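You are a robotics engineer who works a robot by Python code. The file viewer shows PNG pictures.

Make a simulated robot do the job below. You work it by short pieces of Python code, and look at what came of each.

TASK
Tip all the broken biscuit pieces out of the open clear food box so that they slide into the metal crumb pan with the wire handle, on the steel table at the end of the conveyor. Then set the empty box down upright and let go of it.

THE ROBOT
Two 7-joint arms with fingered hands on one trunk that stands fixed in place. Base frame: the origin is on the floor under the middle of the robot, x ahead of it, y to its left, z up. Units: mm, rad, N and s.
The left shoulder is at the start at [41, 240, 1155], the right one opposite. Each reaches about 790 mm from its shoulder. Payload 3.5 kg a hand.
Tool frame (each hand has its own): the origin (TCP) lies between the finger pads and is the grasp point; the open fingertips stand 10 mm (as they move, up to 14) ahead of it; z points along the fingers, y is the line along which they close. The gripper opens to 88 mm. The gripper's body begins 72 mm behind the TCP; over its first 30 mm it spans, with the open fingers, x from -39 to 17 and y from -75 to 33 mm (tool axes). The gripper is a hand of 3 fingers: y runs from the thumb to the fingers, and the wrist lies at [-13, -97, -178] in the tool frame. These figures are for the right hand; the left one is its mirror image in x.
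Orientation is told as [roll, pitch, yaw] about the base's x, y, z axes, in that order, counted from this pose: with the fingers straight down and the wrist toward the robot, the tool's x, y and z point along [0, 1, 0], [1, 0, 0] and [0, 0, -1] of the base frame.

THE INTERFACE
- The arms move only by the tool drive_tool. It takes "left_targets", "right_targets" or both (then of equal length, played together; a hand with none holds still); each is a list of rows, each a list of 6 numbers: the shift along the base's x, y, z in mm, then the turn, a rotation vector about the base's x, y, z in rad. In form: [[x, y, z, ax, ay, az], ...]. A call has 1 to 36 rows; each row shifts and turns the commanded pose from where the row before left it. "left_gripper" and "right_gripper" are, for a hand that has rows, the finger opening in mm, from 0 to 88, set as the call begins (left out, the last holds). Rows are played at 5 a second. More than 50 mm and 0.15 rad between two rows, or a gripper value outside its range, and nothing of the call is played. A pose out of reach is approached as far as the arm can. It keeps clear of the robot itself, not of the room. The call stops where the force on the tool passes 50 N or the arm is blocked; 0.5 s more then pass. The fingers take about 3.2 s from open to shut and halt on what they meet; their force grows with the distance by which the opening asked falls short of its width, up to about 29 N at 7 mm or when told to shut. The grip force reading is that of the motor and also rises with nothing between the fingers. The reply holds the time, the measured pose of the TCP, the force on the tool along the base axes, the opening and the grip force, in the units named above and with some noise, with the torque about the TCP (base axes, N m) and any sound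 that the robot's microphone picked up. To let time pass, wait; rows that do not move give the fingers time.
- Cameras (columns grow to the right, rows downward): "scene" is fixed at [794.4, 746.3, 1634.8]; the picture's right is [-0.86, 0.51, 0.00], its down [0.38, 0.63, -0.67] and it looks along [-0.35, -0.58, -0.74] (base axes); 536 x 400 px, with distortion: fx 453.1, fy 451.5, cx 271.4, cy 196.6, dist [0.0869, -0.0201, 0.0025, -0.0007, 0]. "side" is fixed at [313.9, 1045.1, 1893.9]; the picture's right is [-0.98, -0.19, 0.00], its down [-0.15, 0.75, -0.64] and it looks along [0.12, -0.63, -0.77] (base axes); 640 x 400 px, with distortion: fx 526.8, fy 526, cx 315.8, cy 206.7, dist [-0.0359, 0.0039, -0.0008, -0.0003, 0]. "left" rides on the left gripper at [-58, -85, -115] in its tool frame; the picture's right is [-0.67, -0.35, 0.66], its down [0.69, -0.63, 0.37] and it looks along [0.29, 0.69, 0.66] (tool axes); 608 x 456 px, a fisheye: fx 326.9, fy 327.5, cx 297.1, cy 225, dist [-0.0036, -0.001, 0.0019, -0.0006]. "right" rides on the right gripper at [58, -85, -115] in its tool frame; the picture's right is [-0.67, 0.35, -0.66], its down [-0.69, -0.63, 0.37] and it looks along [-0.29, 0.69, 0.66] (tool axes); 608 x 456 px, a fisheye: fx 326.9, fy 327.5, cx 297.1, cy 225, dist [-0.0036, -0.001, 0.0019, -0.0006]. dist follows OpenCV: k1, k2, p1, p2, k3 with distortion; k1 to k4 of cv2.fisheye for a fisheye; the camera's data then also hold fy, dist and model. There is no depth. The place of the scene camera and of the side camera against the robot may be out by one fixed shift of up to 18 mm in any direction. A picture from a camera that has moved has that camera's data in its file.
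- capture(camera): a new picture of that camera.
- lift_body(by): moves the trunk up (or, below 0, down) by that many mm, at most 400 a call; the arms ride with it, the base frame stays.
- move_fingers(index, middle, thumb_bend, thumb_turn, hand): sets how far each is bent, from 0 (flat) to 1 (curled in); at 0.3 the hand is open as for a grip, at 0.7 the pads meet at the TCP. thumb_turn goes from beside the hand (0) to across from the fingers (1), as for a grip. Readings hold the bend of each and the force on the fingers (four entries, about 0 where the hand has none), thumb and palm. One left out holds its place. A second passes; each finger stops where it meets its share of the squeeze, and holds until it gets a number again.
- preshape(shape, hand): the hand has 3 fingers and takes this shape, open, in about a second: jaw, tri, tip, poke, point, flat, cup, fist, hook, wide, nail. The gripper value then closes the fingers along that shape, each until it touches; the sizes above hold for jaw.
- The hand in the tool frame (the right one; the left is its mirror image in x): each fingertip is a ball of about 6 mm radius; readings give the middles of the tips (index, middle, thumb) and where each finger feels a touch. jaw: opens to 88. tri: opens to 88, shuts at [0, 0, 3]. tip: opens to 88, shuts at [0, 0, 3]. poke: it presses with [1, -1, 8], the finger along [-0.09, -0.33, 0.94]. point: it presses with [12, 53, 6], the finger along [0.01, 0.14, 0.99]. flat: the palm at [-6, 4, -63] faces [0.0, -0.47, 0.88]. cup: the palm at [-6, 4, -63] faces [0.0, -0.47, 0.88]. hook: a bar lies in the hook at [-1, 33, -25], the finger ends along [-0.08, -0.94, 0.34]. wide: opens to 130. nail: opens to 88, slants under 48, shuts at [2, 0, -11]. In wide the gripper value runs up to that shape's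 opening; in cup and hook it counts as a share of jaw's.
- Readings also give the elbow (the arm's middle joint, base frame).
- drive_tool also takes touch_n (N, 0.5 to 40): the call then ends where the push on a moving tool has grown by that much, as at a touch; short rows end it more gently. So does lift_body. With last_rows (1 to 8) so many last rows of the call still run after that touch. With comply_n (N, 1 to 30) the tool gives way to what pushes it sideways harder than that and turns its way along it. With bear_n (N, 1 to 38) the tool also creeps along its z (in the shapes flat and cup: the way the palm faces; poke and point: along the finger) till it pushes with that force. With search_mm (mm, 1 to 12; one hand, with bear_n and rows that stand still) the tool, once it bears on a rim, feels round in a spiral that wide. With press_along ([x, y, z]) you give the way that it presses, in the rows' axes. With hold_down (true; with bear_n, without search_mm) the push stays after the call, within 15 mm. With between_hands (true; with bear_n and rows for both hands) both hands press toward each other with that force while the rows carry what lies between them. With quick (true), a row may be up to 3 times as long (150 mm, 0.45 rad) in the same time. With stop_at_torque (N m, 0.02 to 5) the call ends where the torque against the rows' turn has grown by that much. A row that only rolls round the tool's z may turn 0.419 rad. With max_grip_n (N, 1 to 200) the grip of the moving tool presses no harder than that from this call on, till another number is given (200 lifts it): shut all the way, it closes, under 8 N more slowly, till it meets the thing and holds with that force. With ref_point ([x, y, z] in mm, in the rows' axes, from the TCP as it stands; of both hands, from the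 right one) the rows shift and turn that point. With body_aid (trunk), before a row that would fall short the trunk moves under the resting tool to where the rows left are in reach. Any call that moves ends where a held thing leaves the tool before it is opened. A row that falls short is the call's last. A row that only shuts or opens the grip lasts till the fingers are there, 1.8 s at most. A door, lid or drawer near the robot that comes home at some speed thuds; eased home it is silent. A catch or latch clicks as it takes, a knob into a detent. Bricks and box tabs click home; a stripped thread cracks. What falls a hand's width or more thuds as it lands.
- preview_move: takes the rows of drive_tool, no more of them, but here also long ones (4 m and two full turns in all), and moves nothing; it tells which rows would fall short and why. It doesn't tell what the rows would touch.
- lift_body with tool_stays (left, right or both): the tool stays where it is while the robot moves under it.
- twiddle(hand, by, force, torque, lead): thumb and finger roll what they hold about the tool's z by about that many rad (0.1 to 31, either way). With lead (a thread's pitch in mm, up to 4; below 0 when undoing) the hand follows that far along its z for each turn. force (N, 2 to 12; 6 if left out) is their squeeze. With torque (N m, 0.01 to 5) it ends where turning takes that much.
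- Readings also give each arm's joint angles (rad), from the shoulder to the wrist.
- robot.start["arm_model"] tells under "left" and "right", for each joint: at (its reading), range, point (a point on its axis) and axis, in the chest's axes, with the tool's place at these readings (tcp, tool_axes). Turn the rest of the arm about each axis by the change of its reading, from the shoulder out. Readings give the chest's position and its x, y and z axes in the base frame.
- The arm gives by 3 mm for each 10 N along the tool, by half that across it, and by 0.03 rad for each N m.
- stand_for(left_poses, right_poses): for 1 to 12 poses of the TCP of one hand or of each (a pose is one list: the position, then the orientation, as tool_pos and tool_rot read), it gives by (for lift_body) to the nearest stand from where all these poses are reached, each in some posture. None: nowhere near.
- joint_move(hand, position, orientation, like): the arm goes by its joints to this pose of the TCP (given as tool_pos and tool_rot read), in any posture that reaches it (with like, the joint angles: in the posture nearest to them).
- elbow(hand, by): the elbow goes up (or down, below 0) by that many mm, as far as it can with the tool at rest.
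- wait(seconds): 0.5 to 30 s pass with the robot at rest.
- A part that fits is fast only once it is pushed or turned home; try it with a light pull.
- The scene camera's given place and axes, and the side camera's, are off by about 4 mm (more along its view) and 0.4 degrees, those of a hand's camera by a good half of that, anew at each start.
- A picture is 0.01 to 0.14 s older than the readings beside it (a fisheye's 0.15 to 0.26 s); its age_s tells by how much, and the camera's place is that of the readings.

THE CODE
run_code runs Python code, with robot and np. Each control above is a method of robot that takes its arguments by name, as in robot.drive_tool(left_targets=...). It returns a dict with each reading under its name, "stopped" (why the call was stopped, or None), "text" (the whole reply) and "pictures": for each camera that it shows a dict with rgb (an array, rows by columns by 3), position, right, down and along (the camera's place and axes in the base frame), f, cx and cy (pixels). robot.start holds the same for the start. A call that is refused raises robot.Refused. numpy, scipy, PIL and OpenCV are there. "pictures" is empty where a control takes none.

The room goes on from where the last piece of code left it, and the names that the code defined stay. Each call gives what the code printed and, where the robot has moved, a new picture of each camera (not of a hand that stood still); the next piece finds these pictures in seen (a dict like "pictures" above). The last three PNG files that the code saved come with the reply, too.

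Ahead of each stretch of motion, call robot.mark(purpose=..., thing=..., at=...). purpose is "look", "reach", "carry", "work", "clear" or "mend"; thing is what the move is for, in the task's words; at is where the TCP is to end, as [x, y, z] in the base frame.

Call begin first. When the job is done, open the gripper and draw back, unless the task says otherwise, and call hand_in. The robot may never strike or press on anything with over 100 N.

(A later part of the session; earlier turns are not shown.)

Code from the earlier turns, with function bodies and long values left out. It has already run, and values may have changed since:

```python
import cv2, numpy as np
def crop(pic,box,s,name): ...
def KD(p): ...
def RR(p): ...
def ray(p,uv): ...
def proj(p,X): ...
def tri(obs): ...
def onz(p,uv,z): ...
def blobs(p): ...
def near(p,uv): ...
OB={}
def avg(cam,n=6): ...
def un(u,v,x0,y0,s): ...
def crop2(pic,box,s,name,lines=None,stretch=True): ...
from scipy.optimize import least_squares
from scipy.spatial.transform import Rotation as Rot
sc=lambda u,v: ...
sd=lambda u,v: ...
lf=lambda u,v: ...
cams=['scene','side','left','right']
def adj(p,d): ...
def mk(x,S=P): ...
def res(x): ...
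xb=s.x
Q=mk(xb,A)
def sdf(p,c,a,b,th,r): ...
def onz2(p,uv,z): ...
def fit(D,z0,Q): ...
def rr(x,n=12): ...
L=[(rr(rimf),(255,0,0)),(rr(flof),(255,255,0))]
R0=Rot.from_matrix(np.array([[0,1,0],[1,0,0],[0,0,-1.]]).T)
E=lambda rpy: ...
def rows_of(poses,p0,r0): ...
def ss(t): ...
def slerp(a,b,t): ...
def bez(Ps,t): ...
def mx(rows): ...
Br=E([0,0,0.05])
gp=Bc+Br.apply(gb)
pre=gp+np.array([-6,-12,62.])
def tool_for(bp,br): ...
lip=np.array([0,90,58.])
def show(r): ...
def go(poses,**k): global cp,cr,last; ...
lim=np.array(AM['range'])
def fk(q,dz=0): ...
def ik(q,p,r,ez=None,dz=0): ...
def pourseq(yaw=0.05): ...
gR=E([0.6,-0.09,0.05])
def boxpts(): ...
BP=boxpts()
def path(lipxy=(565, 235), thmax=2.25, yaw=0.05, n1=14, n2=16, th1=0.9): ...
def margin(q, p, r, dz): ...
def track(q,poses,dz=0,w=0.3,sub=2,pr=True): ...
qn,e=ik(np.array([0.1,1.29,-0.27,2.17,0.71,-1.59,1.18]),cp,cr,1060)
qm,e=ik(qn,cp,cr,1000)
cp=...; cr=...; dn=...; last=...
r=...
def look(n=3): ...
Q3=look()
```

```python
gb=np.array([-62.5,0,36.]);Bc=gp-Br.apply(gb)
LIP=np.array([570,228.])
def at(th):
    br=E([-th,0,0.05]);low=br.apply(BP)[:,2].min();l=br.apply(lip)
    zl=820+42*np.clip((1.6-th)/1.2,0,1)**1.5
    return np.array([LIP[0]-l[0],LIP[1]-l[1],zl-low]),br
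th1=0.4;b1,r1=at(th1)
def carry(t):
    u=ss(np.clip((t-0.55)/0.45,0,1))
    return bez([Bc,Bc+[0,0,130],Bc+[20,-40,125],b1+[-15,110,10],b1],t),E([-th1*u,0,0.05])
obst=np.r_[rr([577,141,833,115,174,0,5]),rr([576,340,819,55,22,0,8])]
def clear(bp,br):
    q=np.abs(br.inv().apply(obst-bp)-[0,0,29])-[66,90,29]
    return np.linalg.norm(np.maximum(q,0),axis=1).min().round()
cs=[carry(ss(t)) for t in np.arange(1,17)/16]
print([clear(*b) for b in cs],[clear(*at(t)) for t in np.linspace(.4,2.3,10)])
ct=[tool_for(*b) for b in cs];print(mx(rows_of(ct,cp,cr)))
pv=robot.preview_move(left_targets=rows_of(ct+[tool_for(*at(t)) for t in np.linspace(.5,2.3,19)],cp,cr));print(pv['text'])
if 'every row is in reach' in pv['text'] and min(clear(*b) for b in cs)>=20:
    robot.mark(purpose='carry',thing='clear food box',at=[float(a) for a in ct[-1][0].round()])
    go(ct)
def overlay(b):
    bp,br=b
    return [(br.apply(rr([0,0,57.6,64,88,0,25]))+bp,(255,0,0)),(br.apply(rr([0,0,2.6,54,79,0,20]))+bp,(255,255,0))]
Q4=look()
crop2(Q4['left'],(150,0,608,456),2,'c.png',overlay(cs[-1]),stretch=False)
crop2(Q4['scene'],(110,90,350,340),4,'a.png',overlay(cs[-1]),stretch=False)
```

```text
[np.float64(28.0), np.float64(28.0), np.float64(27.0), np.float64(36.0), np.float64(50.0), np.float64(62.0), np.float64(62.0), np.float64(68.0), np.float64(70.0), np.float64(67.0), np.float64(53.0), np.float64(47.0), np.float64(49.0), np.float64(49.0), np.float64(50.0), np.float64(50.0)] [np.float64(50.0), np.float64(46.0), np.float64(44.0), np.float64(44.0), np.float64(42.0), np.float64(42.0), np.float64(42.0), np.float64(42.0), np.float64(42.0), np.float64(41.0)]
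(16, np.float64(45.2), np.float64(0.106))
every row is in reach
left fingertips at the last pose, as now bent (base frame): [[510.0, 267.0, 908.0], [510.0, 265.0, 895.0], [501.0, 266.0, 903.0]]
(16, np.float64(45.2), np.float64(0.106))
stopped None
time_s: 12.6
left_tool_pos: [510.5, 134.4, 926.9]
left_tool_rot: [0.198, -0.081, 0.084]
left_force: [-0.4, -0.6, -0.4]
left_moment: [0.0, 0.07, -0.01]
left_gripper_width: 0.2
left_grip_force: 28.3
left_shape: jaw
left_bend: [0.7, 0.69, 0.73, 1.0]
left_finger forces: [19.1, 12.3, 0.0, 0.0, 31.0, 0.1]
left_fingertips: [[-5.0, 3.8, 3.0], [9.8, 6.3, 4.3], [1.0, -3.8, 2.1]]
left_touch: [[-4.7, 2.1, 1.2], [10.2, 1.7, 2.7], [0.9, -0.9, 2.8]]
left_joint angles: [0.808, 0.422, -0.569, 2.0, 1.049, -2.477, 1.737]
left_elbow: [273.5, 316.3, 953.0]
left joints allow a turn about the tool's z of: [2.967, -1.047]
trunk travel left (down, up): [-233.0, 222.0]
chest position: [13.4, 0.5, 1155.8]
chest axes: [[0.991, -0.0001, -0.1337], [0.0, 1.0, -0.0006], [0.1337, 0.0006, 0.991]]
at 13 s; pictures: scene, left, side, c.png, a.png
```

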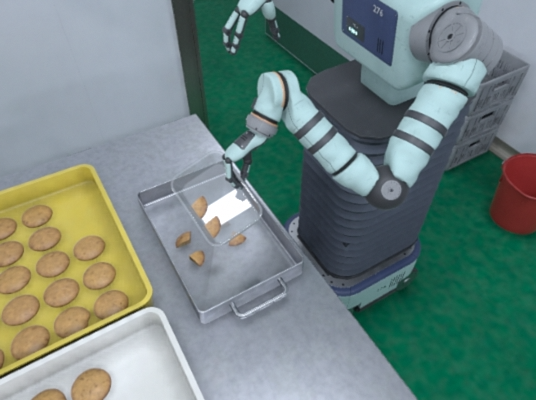

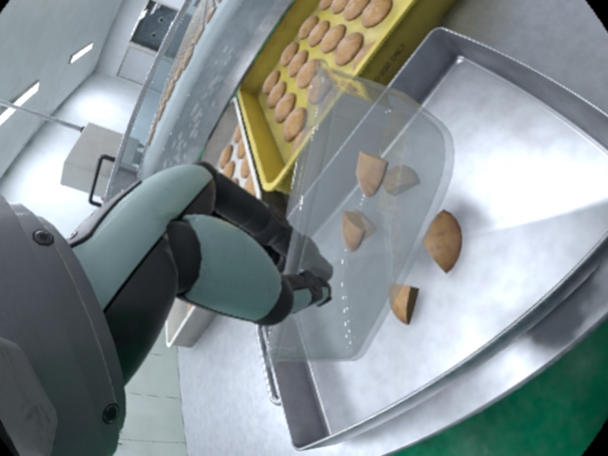

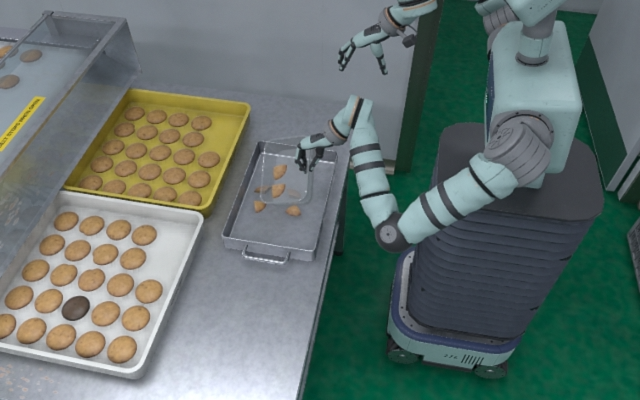

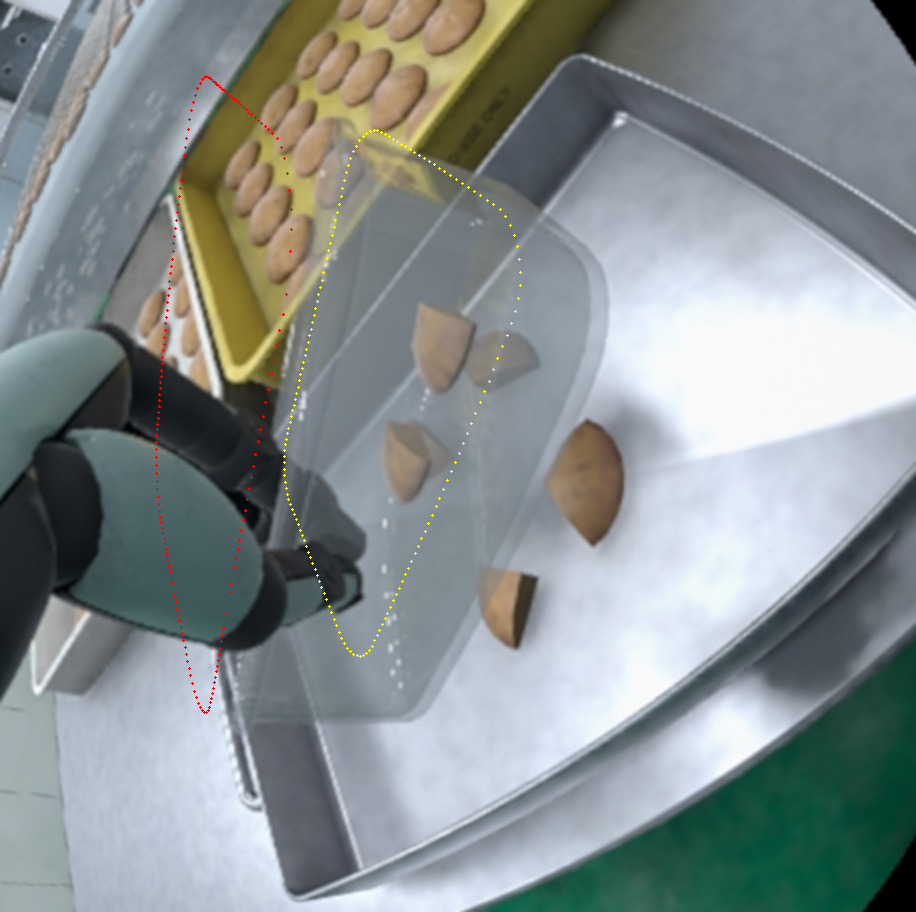

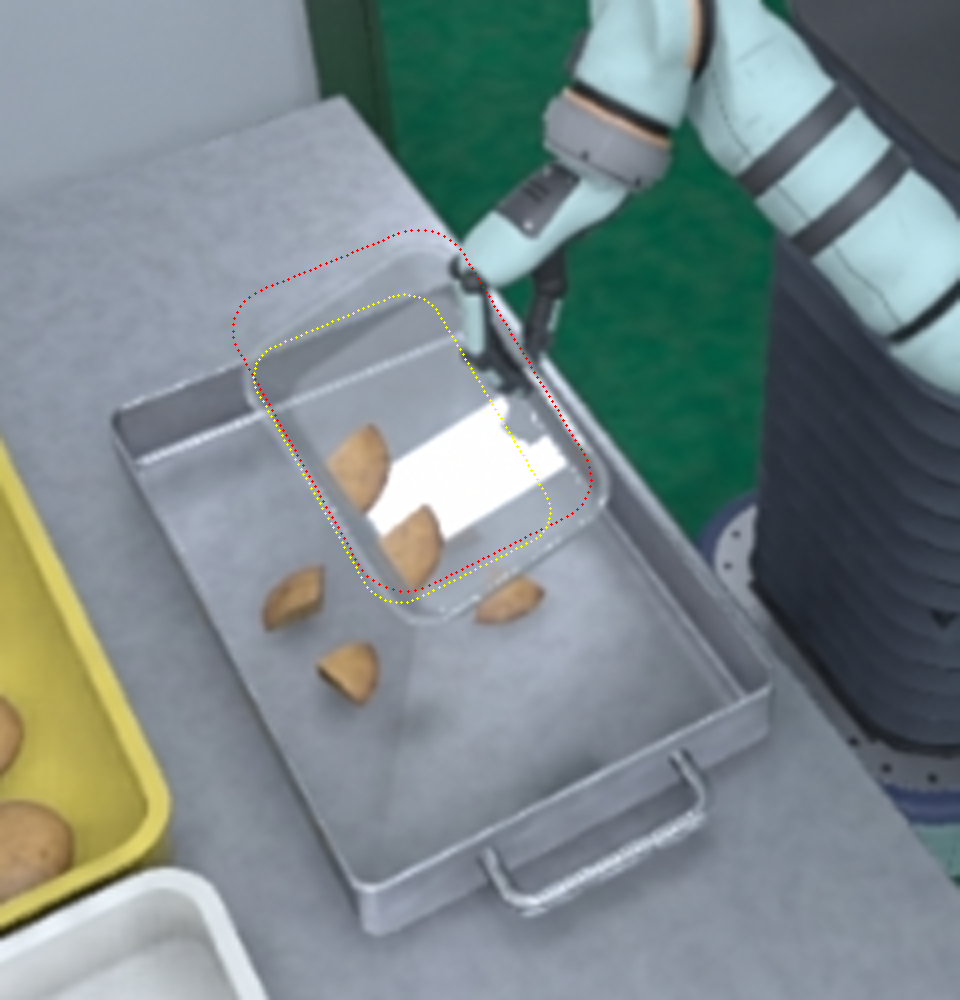

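```python
Q4=look(6)
crop2(Q4['scene'],(155,135,285,260),7,'a.png')
crop2(Q4['side'],(240,120,340,225),8,'b.png')
crop2(Q4['left'],(240,50,480,380),3,'c.png')
```

```text
at 13 s; pictures: a.png, b.png, c.png
```

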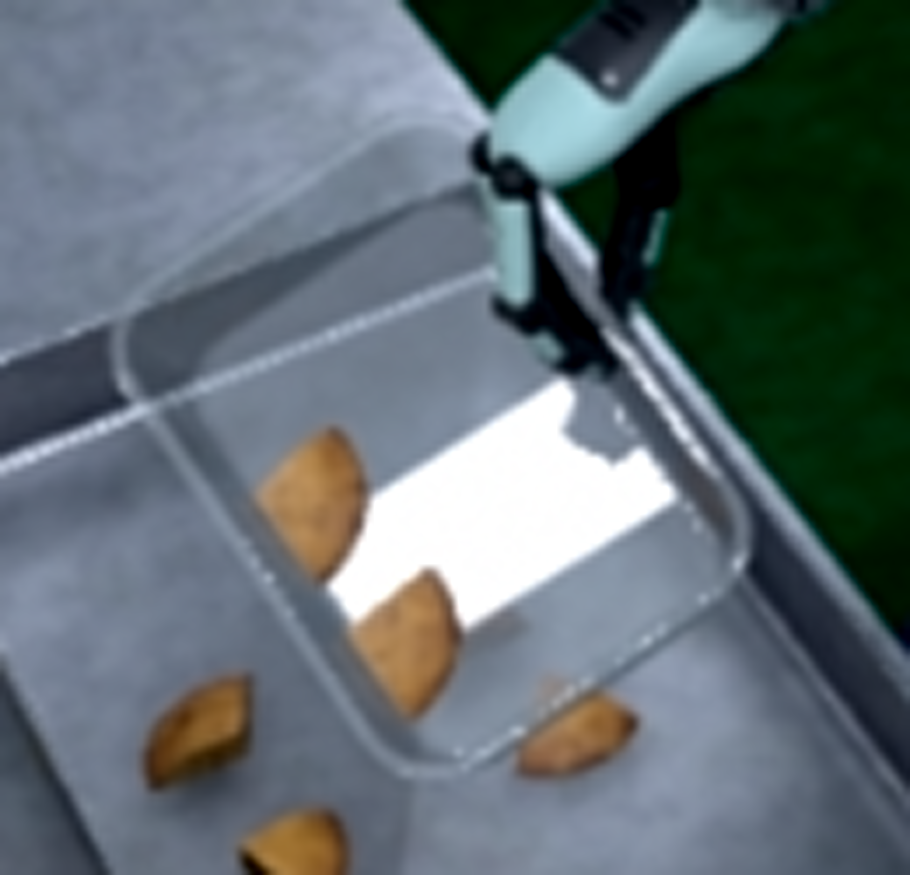

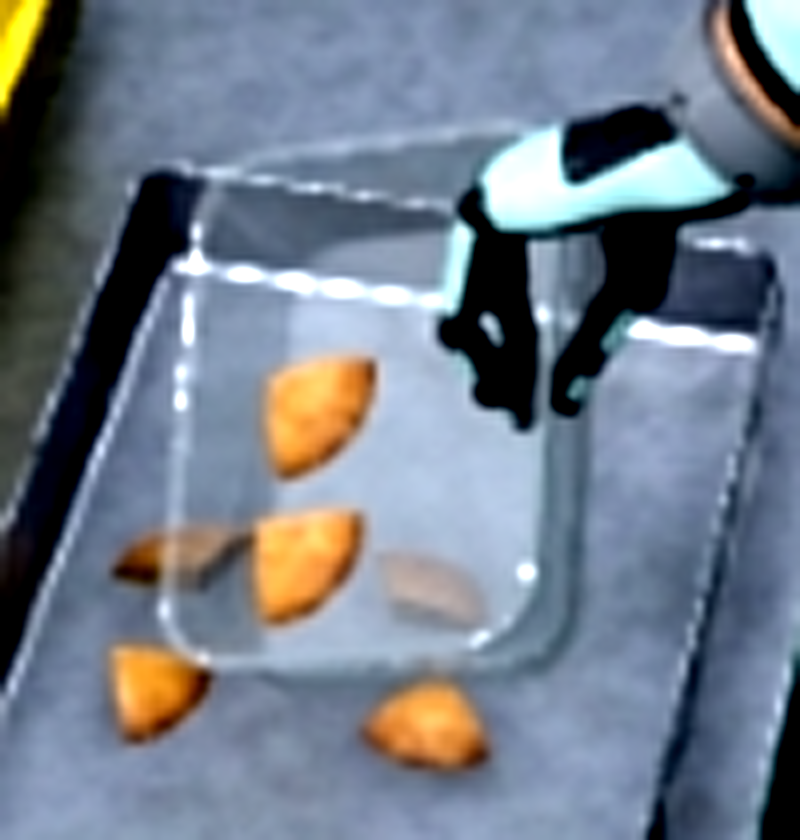

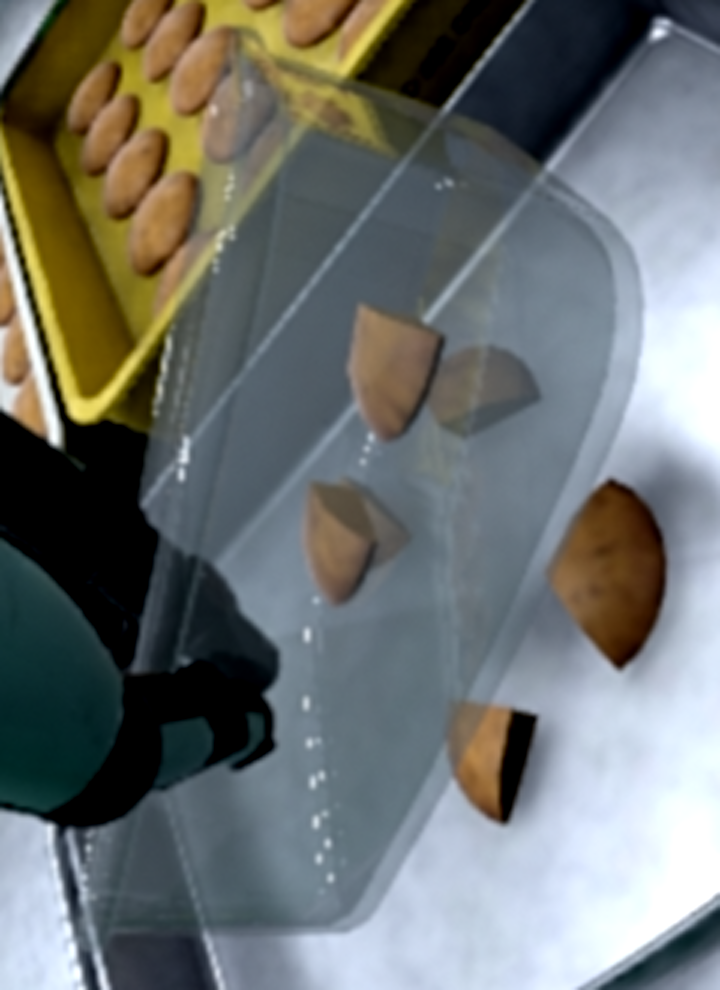

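```python
sc=lambda u,v:un(u,v,155,135,7); sd=lambda u,v:un(u,v,240,120,8); lf=lambda u,v:un(u,v,240,50,3)
rim2={'scene':[sc(*a) for a in[(420,122),(340,160),(240,226),(150,290),(120,355),(190,470),(268,577),(370,730),(435,770),(500,748),(645,642),(720,590),(742,540),(690,440),(625,350)]],
'side':[sd(*a) for a in[(490,127),(380,142),(270,158),(200,230),(188,325),(181,398),(165,610),(205,660),(330,662),(420,661),(482,640),(526,572),(537,460),(545,320)]],
'left':[lf(*a) for a in[(228,190),(183,460),(145,650),(90,850)]]}
flo2={'left':[lf(*a) for a in[(610,290),(590,410),(510,610),(430,770),(360,905),(560,200)]],'side':[sd(*a) for a in[(400,235),(290,320),(275,495)]],'scene':[sc(*a) for a in[(300,288),(380,236),(200,380),(235,465)]]}
def fitbox(Q,rim,flo,b0):
    def mkb(x): return b0[0]+x[:3],Rot.from_rotvec(x[3:])*b0[1]
    def f(x):
        bp,br=mkb(x);out=[]
        for D,par,w in((rim,[0,0,57.6,64,88,0,25],1),(flo,[0,0,2.6,54,79,0,20],.6)):
            W=br.apply(rr(par))+bp
            for c in D:
                uv=proj(Q[c],W);a=uv;b=np.roll(uv,-1,0);d=b-a
                for q in D[c]:
                    t=np.clip(((q-a)*d).sum(1)/(d*d).sum(1),0,1)
                    out.append(w*np.linalg.norm(a+d*t[:,None]-q,axis=1).min()/(4 if c=='left' else 1))
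        return out
    s=least_squares(f,np.zeros(6),x_scale=[1,1,1,.01,.01,.01],loss='soft_l1');print('rms',np.sqrt(np.mean(s.fun**2)).round(2));return mkb(s.x)
r_=cs[-1][1]*E([0,.4,0]);bf=fitbox(Q4,rim2,flo2,(cp-r_.apply(gb),r_))
tp=np.array(last['left_tool_pos']);tr=E(last['left_tool_rot'])
print(bf[0],bf[1].as_euler('xyz'),'sag',(cs[-1][1].inv()*bf[1]).as_rotvec(),'tcp in box',bf[1].inv().apply(tp-bf[0]),'lowest',(bf[1].apply(BP)+bf[0])[:,2].min())
crop2(Q4['scene'],(155,135,285,260),7,'a.png',overlay(bf),False)
crop2(Q4['side'],(240,120,340,225),8,'b.png',overlay(bf),False)
crop2(Q4['left'],(240,50,480,380),3,'c.png',overlay(bf),False)
for k in('p1','p2','p4'):print(k,OB[k]['scene'],near(Q4['scene'],OB[k]['scene']))
```

```text
rms 0.51
[551.47377964 117.77716071 868.1810684 ] [-0.41911041  0.32882129 -0.01047772] sag [-0.0089891   0.32539951  0.07592169] tcp in box [-57.90322947  -2.41699051  45.2156666 ] lowest 822.9326114662349
p1 [183.3 238.8] [183.3 238.8]
p2 [197.6 257.2] [197.6 257.2]
p4 [236.2 238.3] [237.3 239.6]
at 13 s; pictures: a.png, b.png, c.png
```

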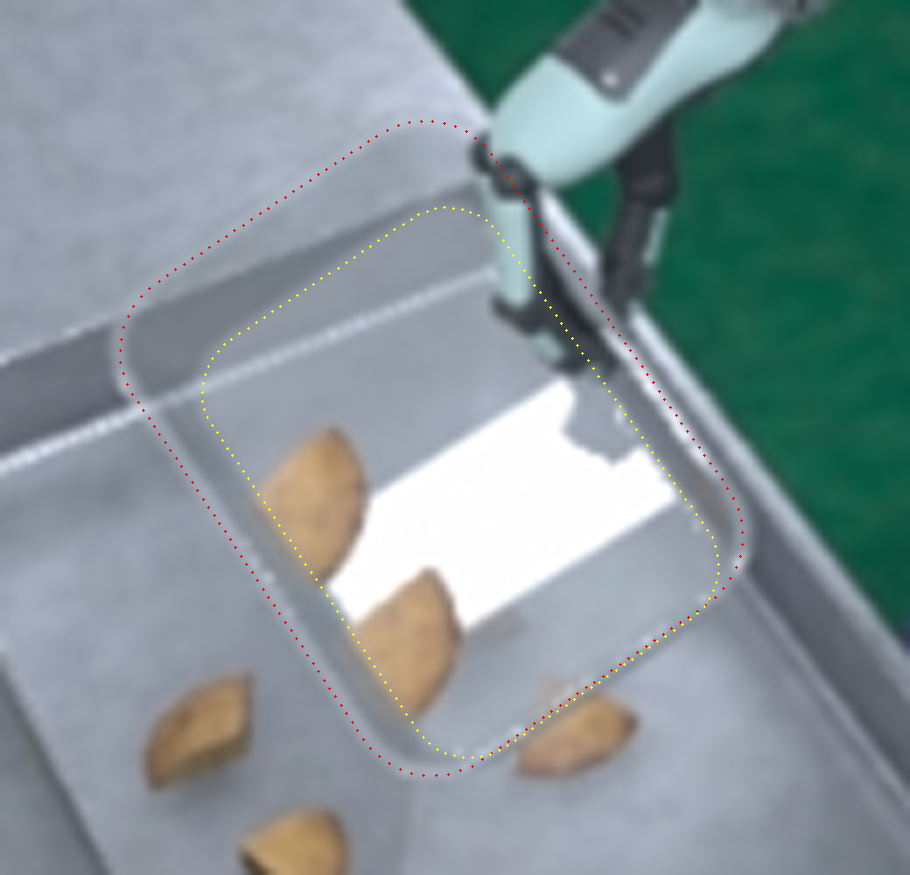

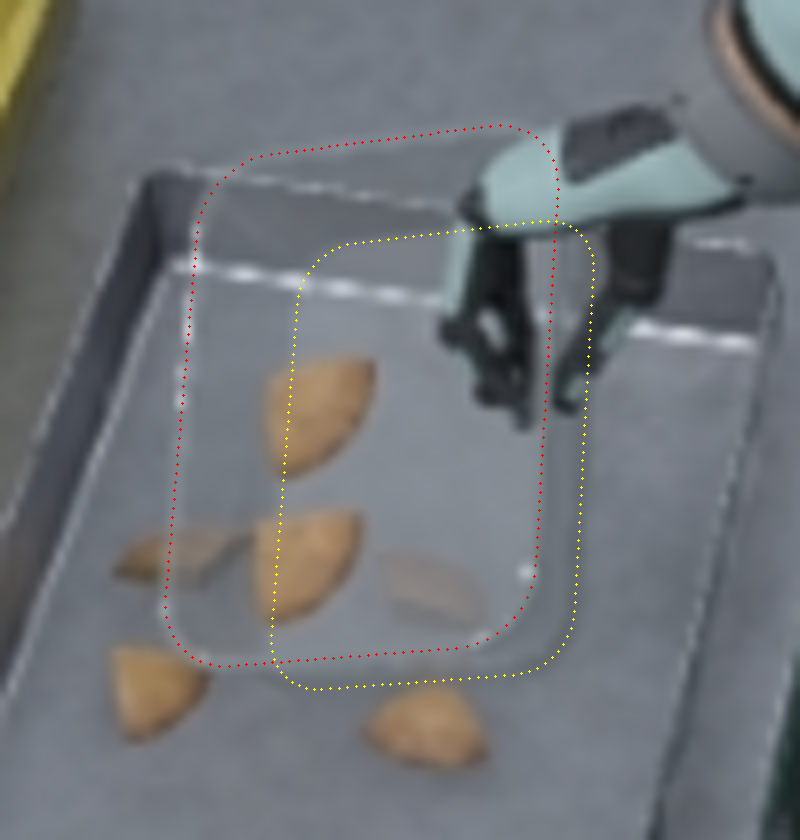

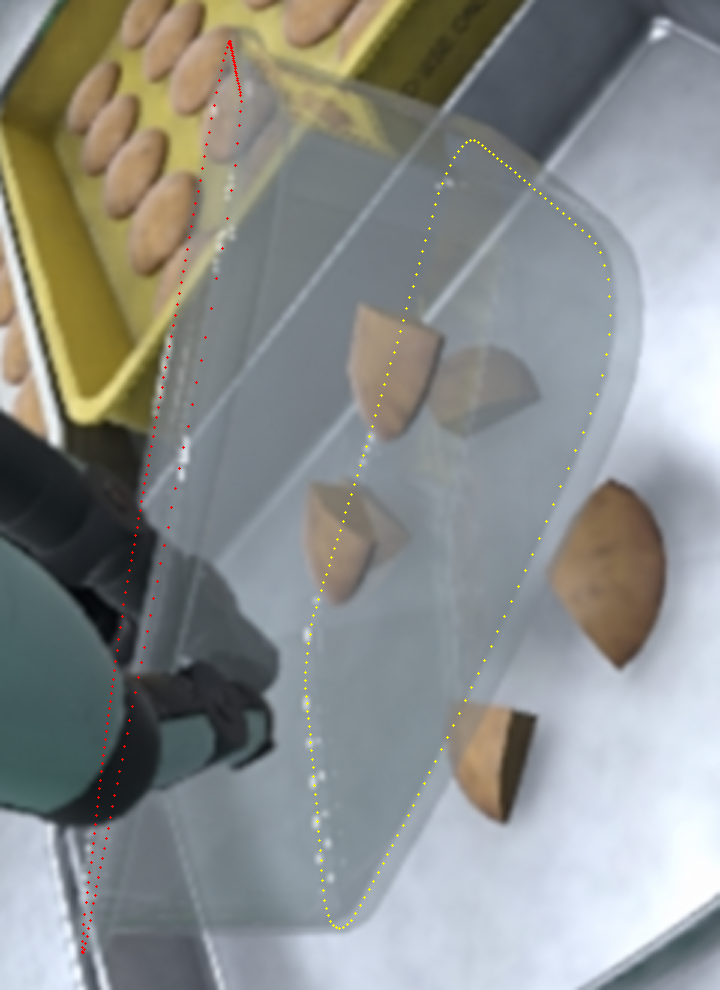

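```python
def hand_at(th): return E([-th,0,0.05])*Br.inv()*gR
relR=tr.inv()*bf[1];relp=tr.inv().apply(bf[0]-tp)
def box_of(p,r): return p+r.apply(relp),r*relR
def lowest(b):
    W=b[1].apply(BP)+b[0];return W[W[:,2].argmin()].round()
def lowlip(b):
    W=b[1].apply(rr([0,0,58,64,88,0,25]))+b[0];return W[W[:,2].argmin()].round()
ths=0.4+np.cumsum([.06,.11,.14,.14,.14,.14,.14,.12,.08,.04])
p0=cp.copy();tipseq=[]
for th in ths:
    u=(th-.4)/(ths[-1]-.4)
    tipseq.append((np.array([p0[0]-3*u,p0[1]+(207-p0[1])*u,p0[2]+(943-p0[2])*(1-(1-u)**2)]),hand_at(th)))
for s_ in tipseq:print(lowest(box_of(*s_)),lowlip(box_of(*s_)),clear(*box_of(*s_)))
pv=robot.preview_move(left_targets=rows_of(tipseq,cp,cr));print(pv['text'])
if 'every row is in reach' in pv['text']:
    robot.mark(purpose='work',thing='broken biscuit pieces in the clear food box',at=[float(a) for a in tipseq[-1][0].round()])
    go(tipseq)
Q5=look(5);b_=box_of(cp,cr)
crop2(Q5['scene'],(155,135,305,305),6,'a.png',overlay(b_),False)
crop2(Q5['side'],(220,140,340,270),7,'b.png',overlay(b_),False)
crop2(Q5['left'],(210,0,530,420),2,'c.png',overlay(b_),False)
```

```text
[592. 183. 822.] [610. 217. 866.] 26.0
[586. 182. 821.] [610. 217. 861.] 24.0
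[586. 176. 820.] [607. 218. 856.] 22.0
[587. 169. 822.] [604. 217. 851.] 21.0
[587. 162. 825.] [604. 213. 847.] 21.0
[587. 156. 829.] [604. 209. 845.] 21.0
[580. 152. 836.] [601. 206. 843.] 22.0
[599. 203. 841.] [602. 202. 843.] 24.0
[599. 200. 842.] [602. 199. 844.] 25.0
[599. 199. 842.] [602. 198. 844.] 26.0
every row is in reach
left fingertips at the last pose, as now bent (base frame): [[514.0, 202.0, 945.0], [515.0, 211.0, 933.0], [505.0, 206.0, 941.0]]
(10, np.float64(9.8), np.float64(0.14))
stopped None
time_s: 15.8
left_tool_pos: [509.3, 206.6, 943.0]
left_tool_rot: [-0.913, -0.007, 0.145]
left_force: [0.3, 0.0, -0.6]
left_moment: [0.0, 0.05, 0.03]
left_gripper_width: 0.2
left_grip_force: 29.3
left_shape: jaw
left_bend: [0.68, 0.73, 0.73, 0.98]
left_finger forces: [31.3, 3.1, 0.0, 0.0, 34.0, 0.1]
left_fingertips: [[-4.0, 6.3, 4.2], [9.2, -1.0, 0.7], [-8.3, -1.5, 0.8]]
left_touch: [[-5.7, 3.6, 4.7], [5.8, -4.2, 0.3], [-6.1, -0.2, 1.6]]
left_joint angles: [0.319, 0.557, 0.077, 2.007, 1.384, -1.34, 1.166]
left_elbow: [143.8, 395.6, 905.6]
left joints allow a turn about the tool's z of: [2.094, -2.094]
trunk travel left (down, up): [-233.0, 222.0]
chest position: [12.9, 1.0, 1155.8]
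chest axes: [[0.9911, -0.0001, -0.1334], [0.0, 1.0, -0.001], [0.1334, 0.001, 0.9911]]
at 16 s; pictures: scene, left, side, a.png, b.png, c.png
```

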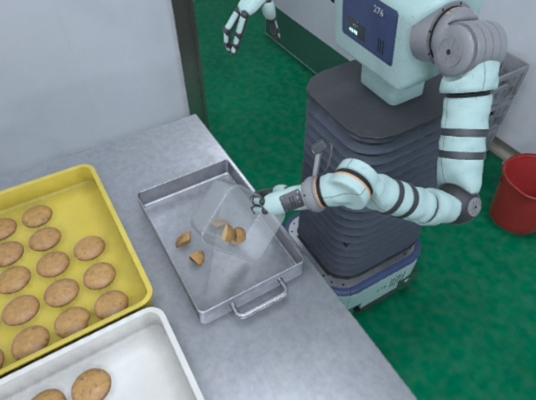

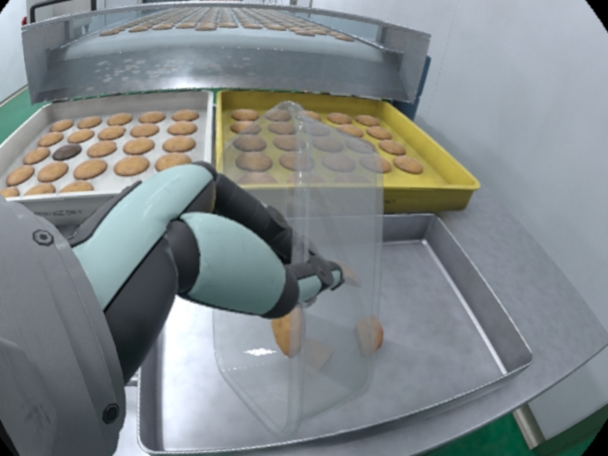

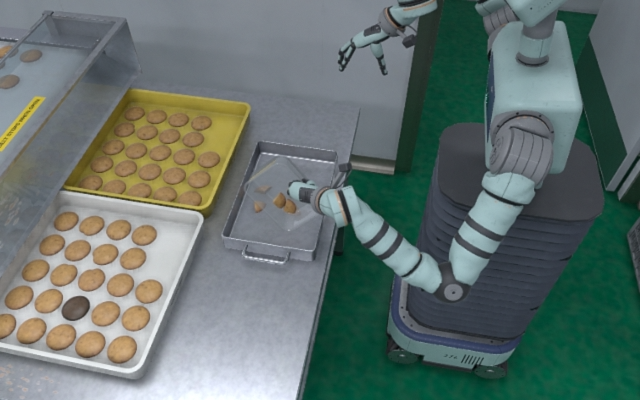

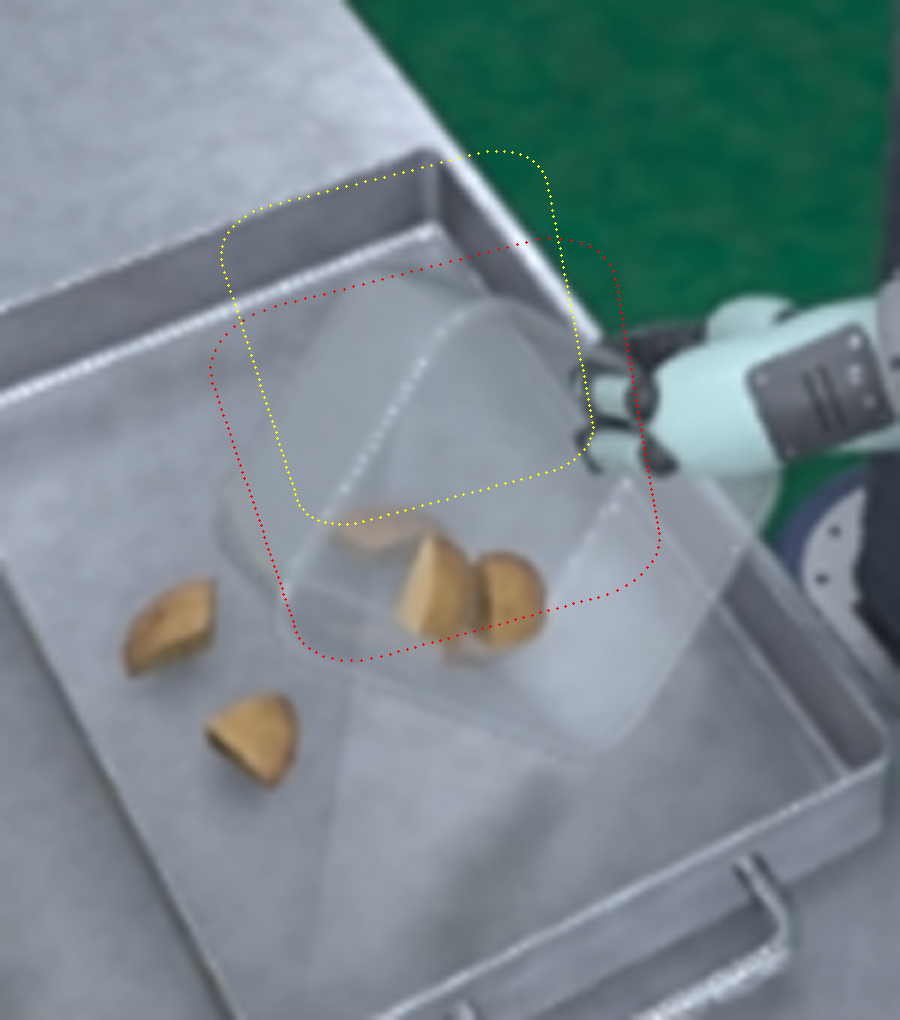

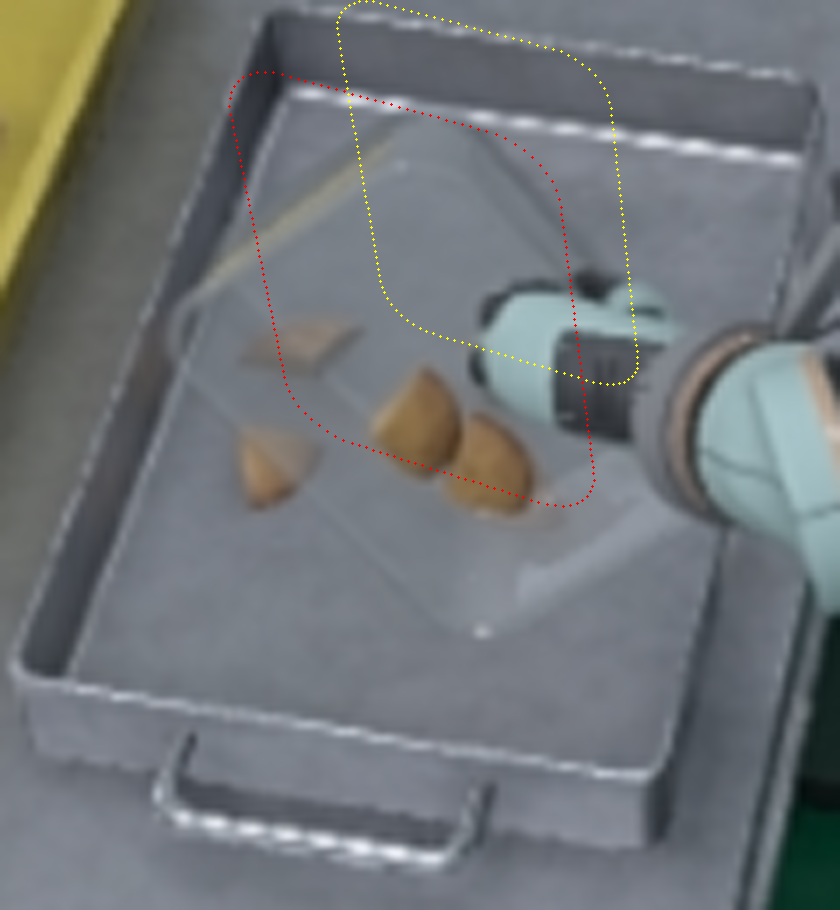

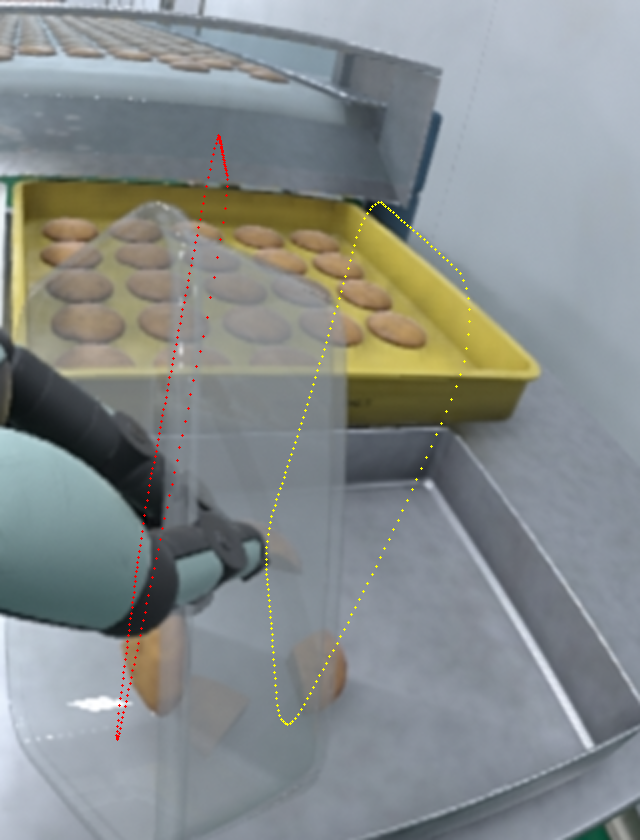

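```python
Q5=look(10)
def diffcrop(p,p0,box,s,name,g=5):
    q=dict(p);d=np.array(p['rgb'])-np.array(p0['rgb'])*np.median(np.array(p['rgb'])/(np.array(p0['rgb'])+1e-3));q['rgb']=128+g*d;crop2(q,box,s,name,None,False)
diffcrop(Q5['scene'],Q['scene'],(155,135,305,305),6,'a.png')
diffcrop(Q5['side'],Q['side'],(220,140,340,270),7,'b.png')
crop2(Q5['left'],(190,85,410,456),3,'c.png')
```

```text
at 16 s; pictures: a.png, b.png, c.png
```

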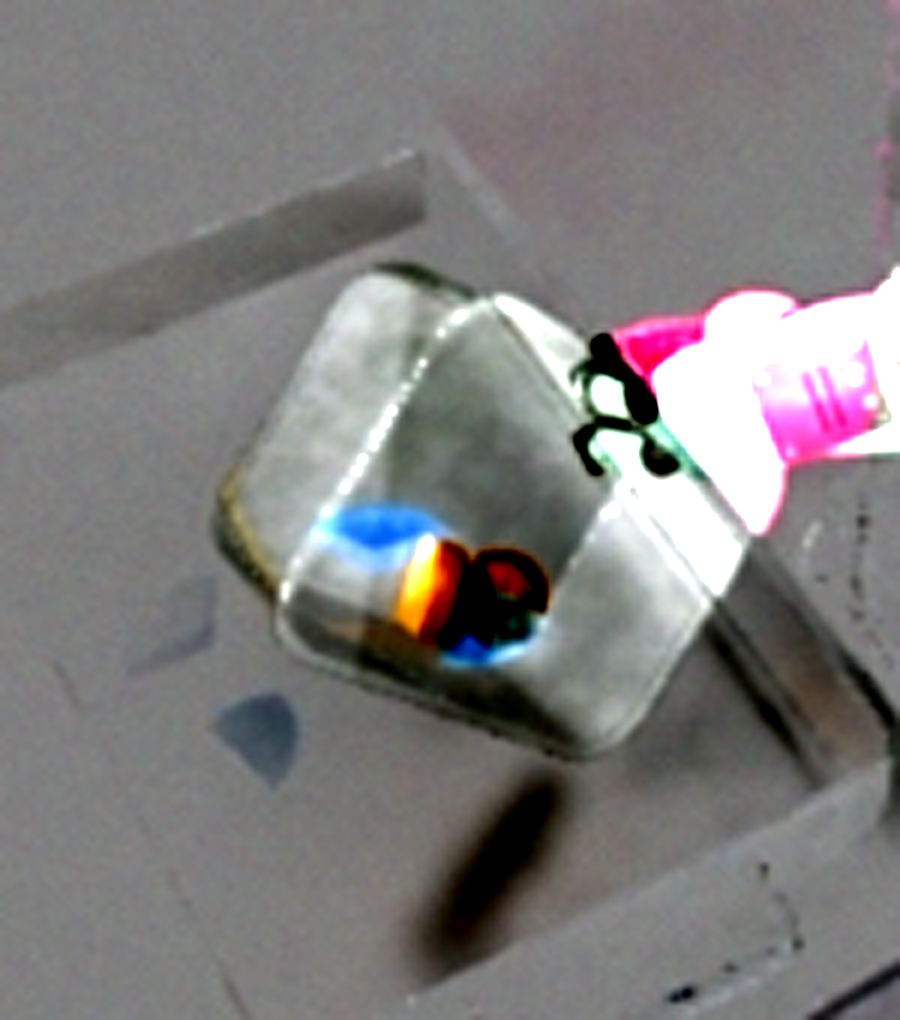

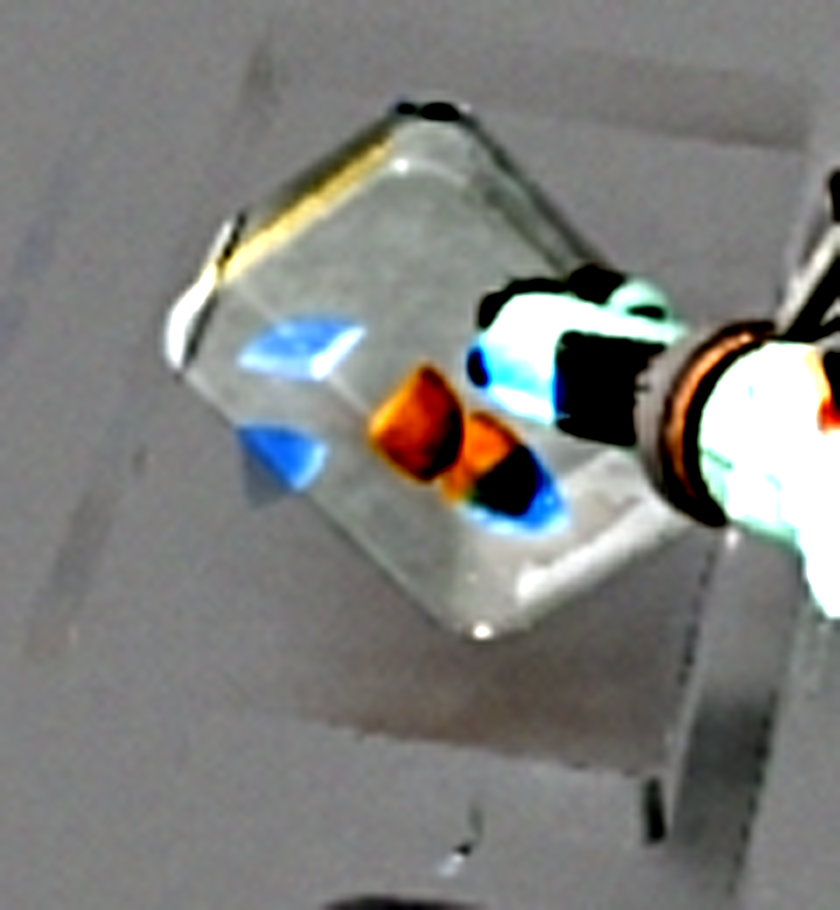

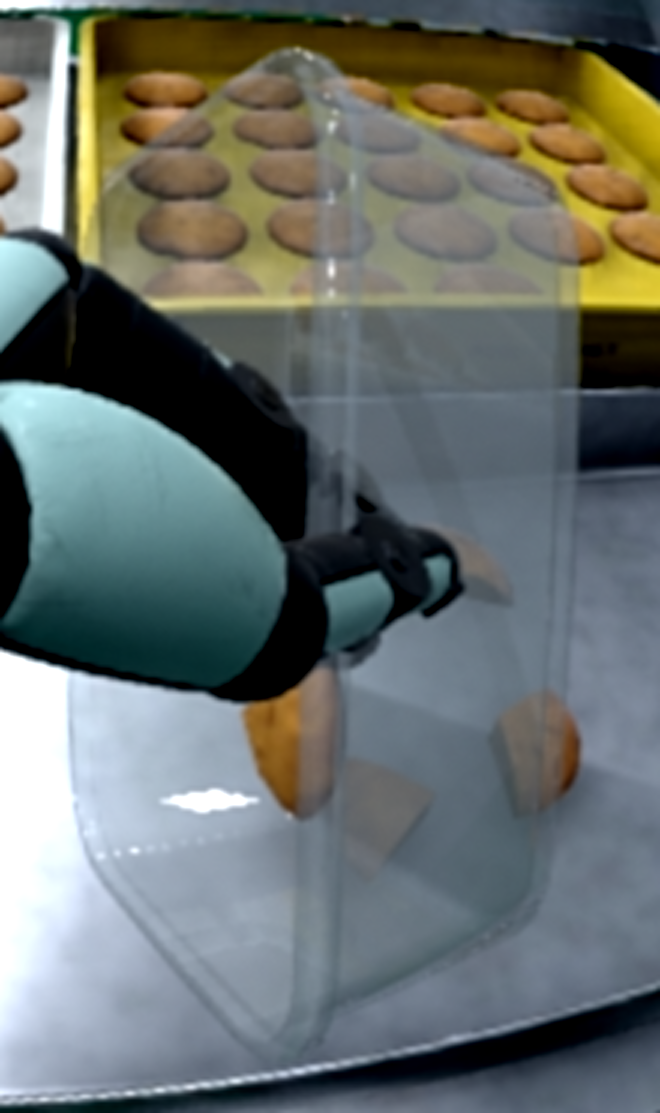

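```python
sc=lambda u,v:un(u,v,155,135,6); sd=lambda u,v:un(u,v,220,140,7); lf=lambda u,v:un(u,v,190,85,3)
rim3={'scene':[sc(*a) for a in[(490,302),(425,358),(375,438),(345,488),(290,585),(290,640),(400,692),(500,728),(590,752),(650,692),(735,552),(775,490),(560,325)]],
'side':[sd(*a) for a in[(402,163),(300,230),(175,335),(230,415),(340,525),(420,603),(482,631),(560,595),(660,530),(500,195)]],
'left':[lf(*a) for a in[(298,54),(333,120),(331,270),(325,480),(318,850),(312,990),(285,1052),(200,975),(103,858),(80,720),(200,120),(115,190)]]}
flo3={'left':[lf(*a) for a in[(560,300),(555,500),(548,680),(530,870)]],'scene':[sc(*a) for a in[(610,510),(570,565)]]}
r_=E([-1.45,0,0.05])*E([0,0,.9]);bf=fitbox(Q5,rim3,flo3,(cp-r_.apply([-58,0,45]),r_));bf=fitbox(Q5,rim3,flo3,bf)
def report():
    global relR,relp,tp,tr
    tp=np.array(last['left_tool_pos']);tr=E(last['left_tool_rot'])
    print(bf[0],'axes (rows x,y,z)',bf[1].as_matrix().T.round(2),'sag',((tr*gR.inv()*Br).inv()*bf[1]).as_rotvec(),'tcp in box',bf[1].inv().apply(tp-bf[0]),'lowest',lowest(bf),'lip',lowlip(bf),'clear',clear(*bf))
    for k in('left_fingertips','left_touch'):
        if k in last:
            try: print(k,bf[1].inv().apply(tp+(tr*R0).apply(np.array(last[k],float))-bf[0]).round(1))
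            except Exception as e: print(e)
    relR=tr.inv()*bf[1];relp=tr.inv().apply(bf[0]-tp)
report()
crop2(Q5['scene'],(155,135,305,305),6,'a.png',overlay(bf),False)
crop2(Q5['side'],(220,140,340,270),7,'b.png',overlay(bf),False)
crop2(Q5['left'],(190,85,410,456),3,'c.png',overlay(bf),False)
```

```text
rms 0.51
rms 0.51
[558.31594093 178.41496853 901.79063674] axes (rows x,y,z) [[ 0.76  0.26 -0.59]
 [-0.63  0.08 -0.77]
 [-0.16  0.96  0.23]] sag [ 0.13095704 -0.15690317  0.67104479] tcp in box [-54.29454515   1.41221273  44.10530702] lowest [550. 198. 814.] lip [540. 255. 819.] clear 24.0
left_fingertips [[-50.6  -3.9  38.5]
 [-49.7   8.8  47.3]
 [-60.   -3.3  40. ]]
left_touch [[-53.5  -3.3  37.4]
 [-54.2   8.2  46.3]
 [-57.5  -2.3  40.1]]
at 16 s; pictures: a.png, b.png, c.png
```

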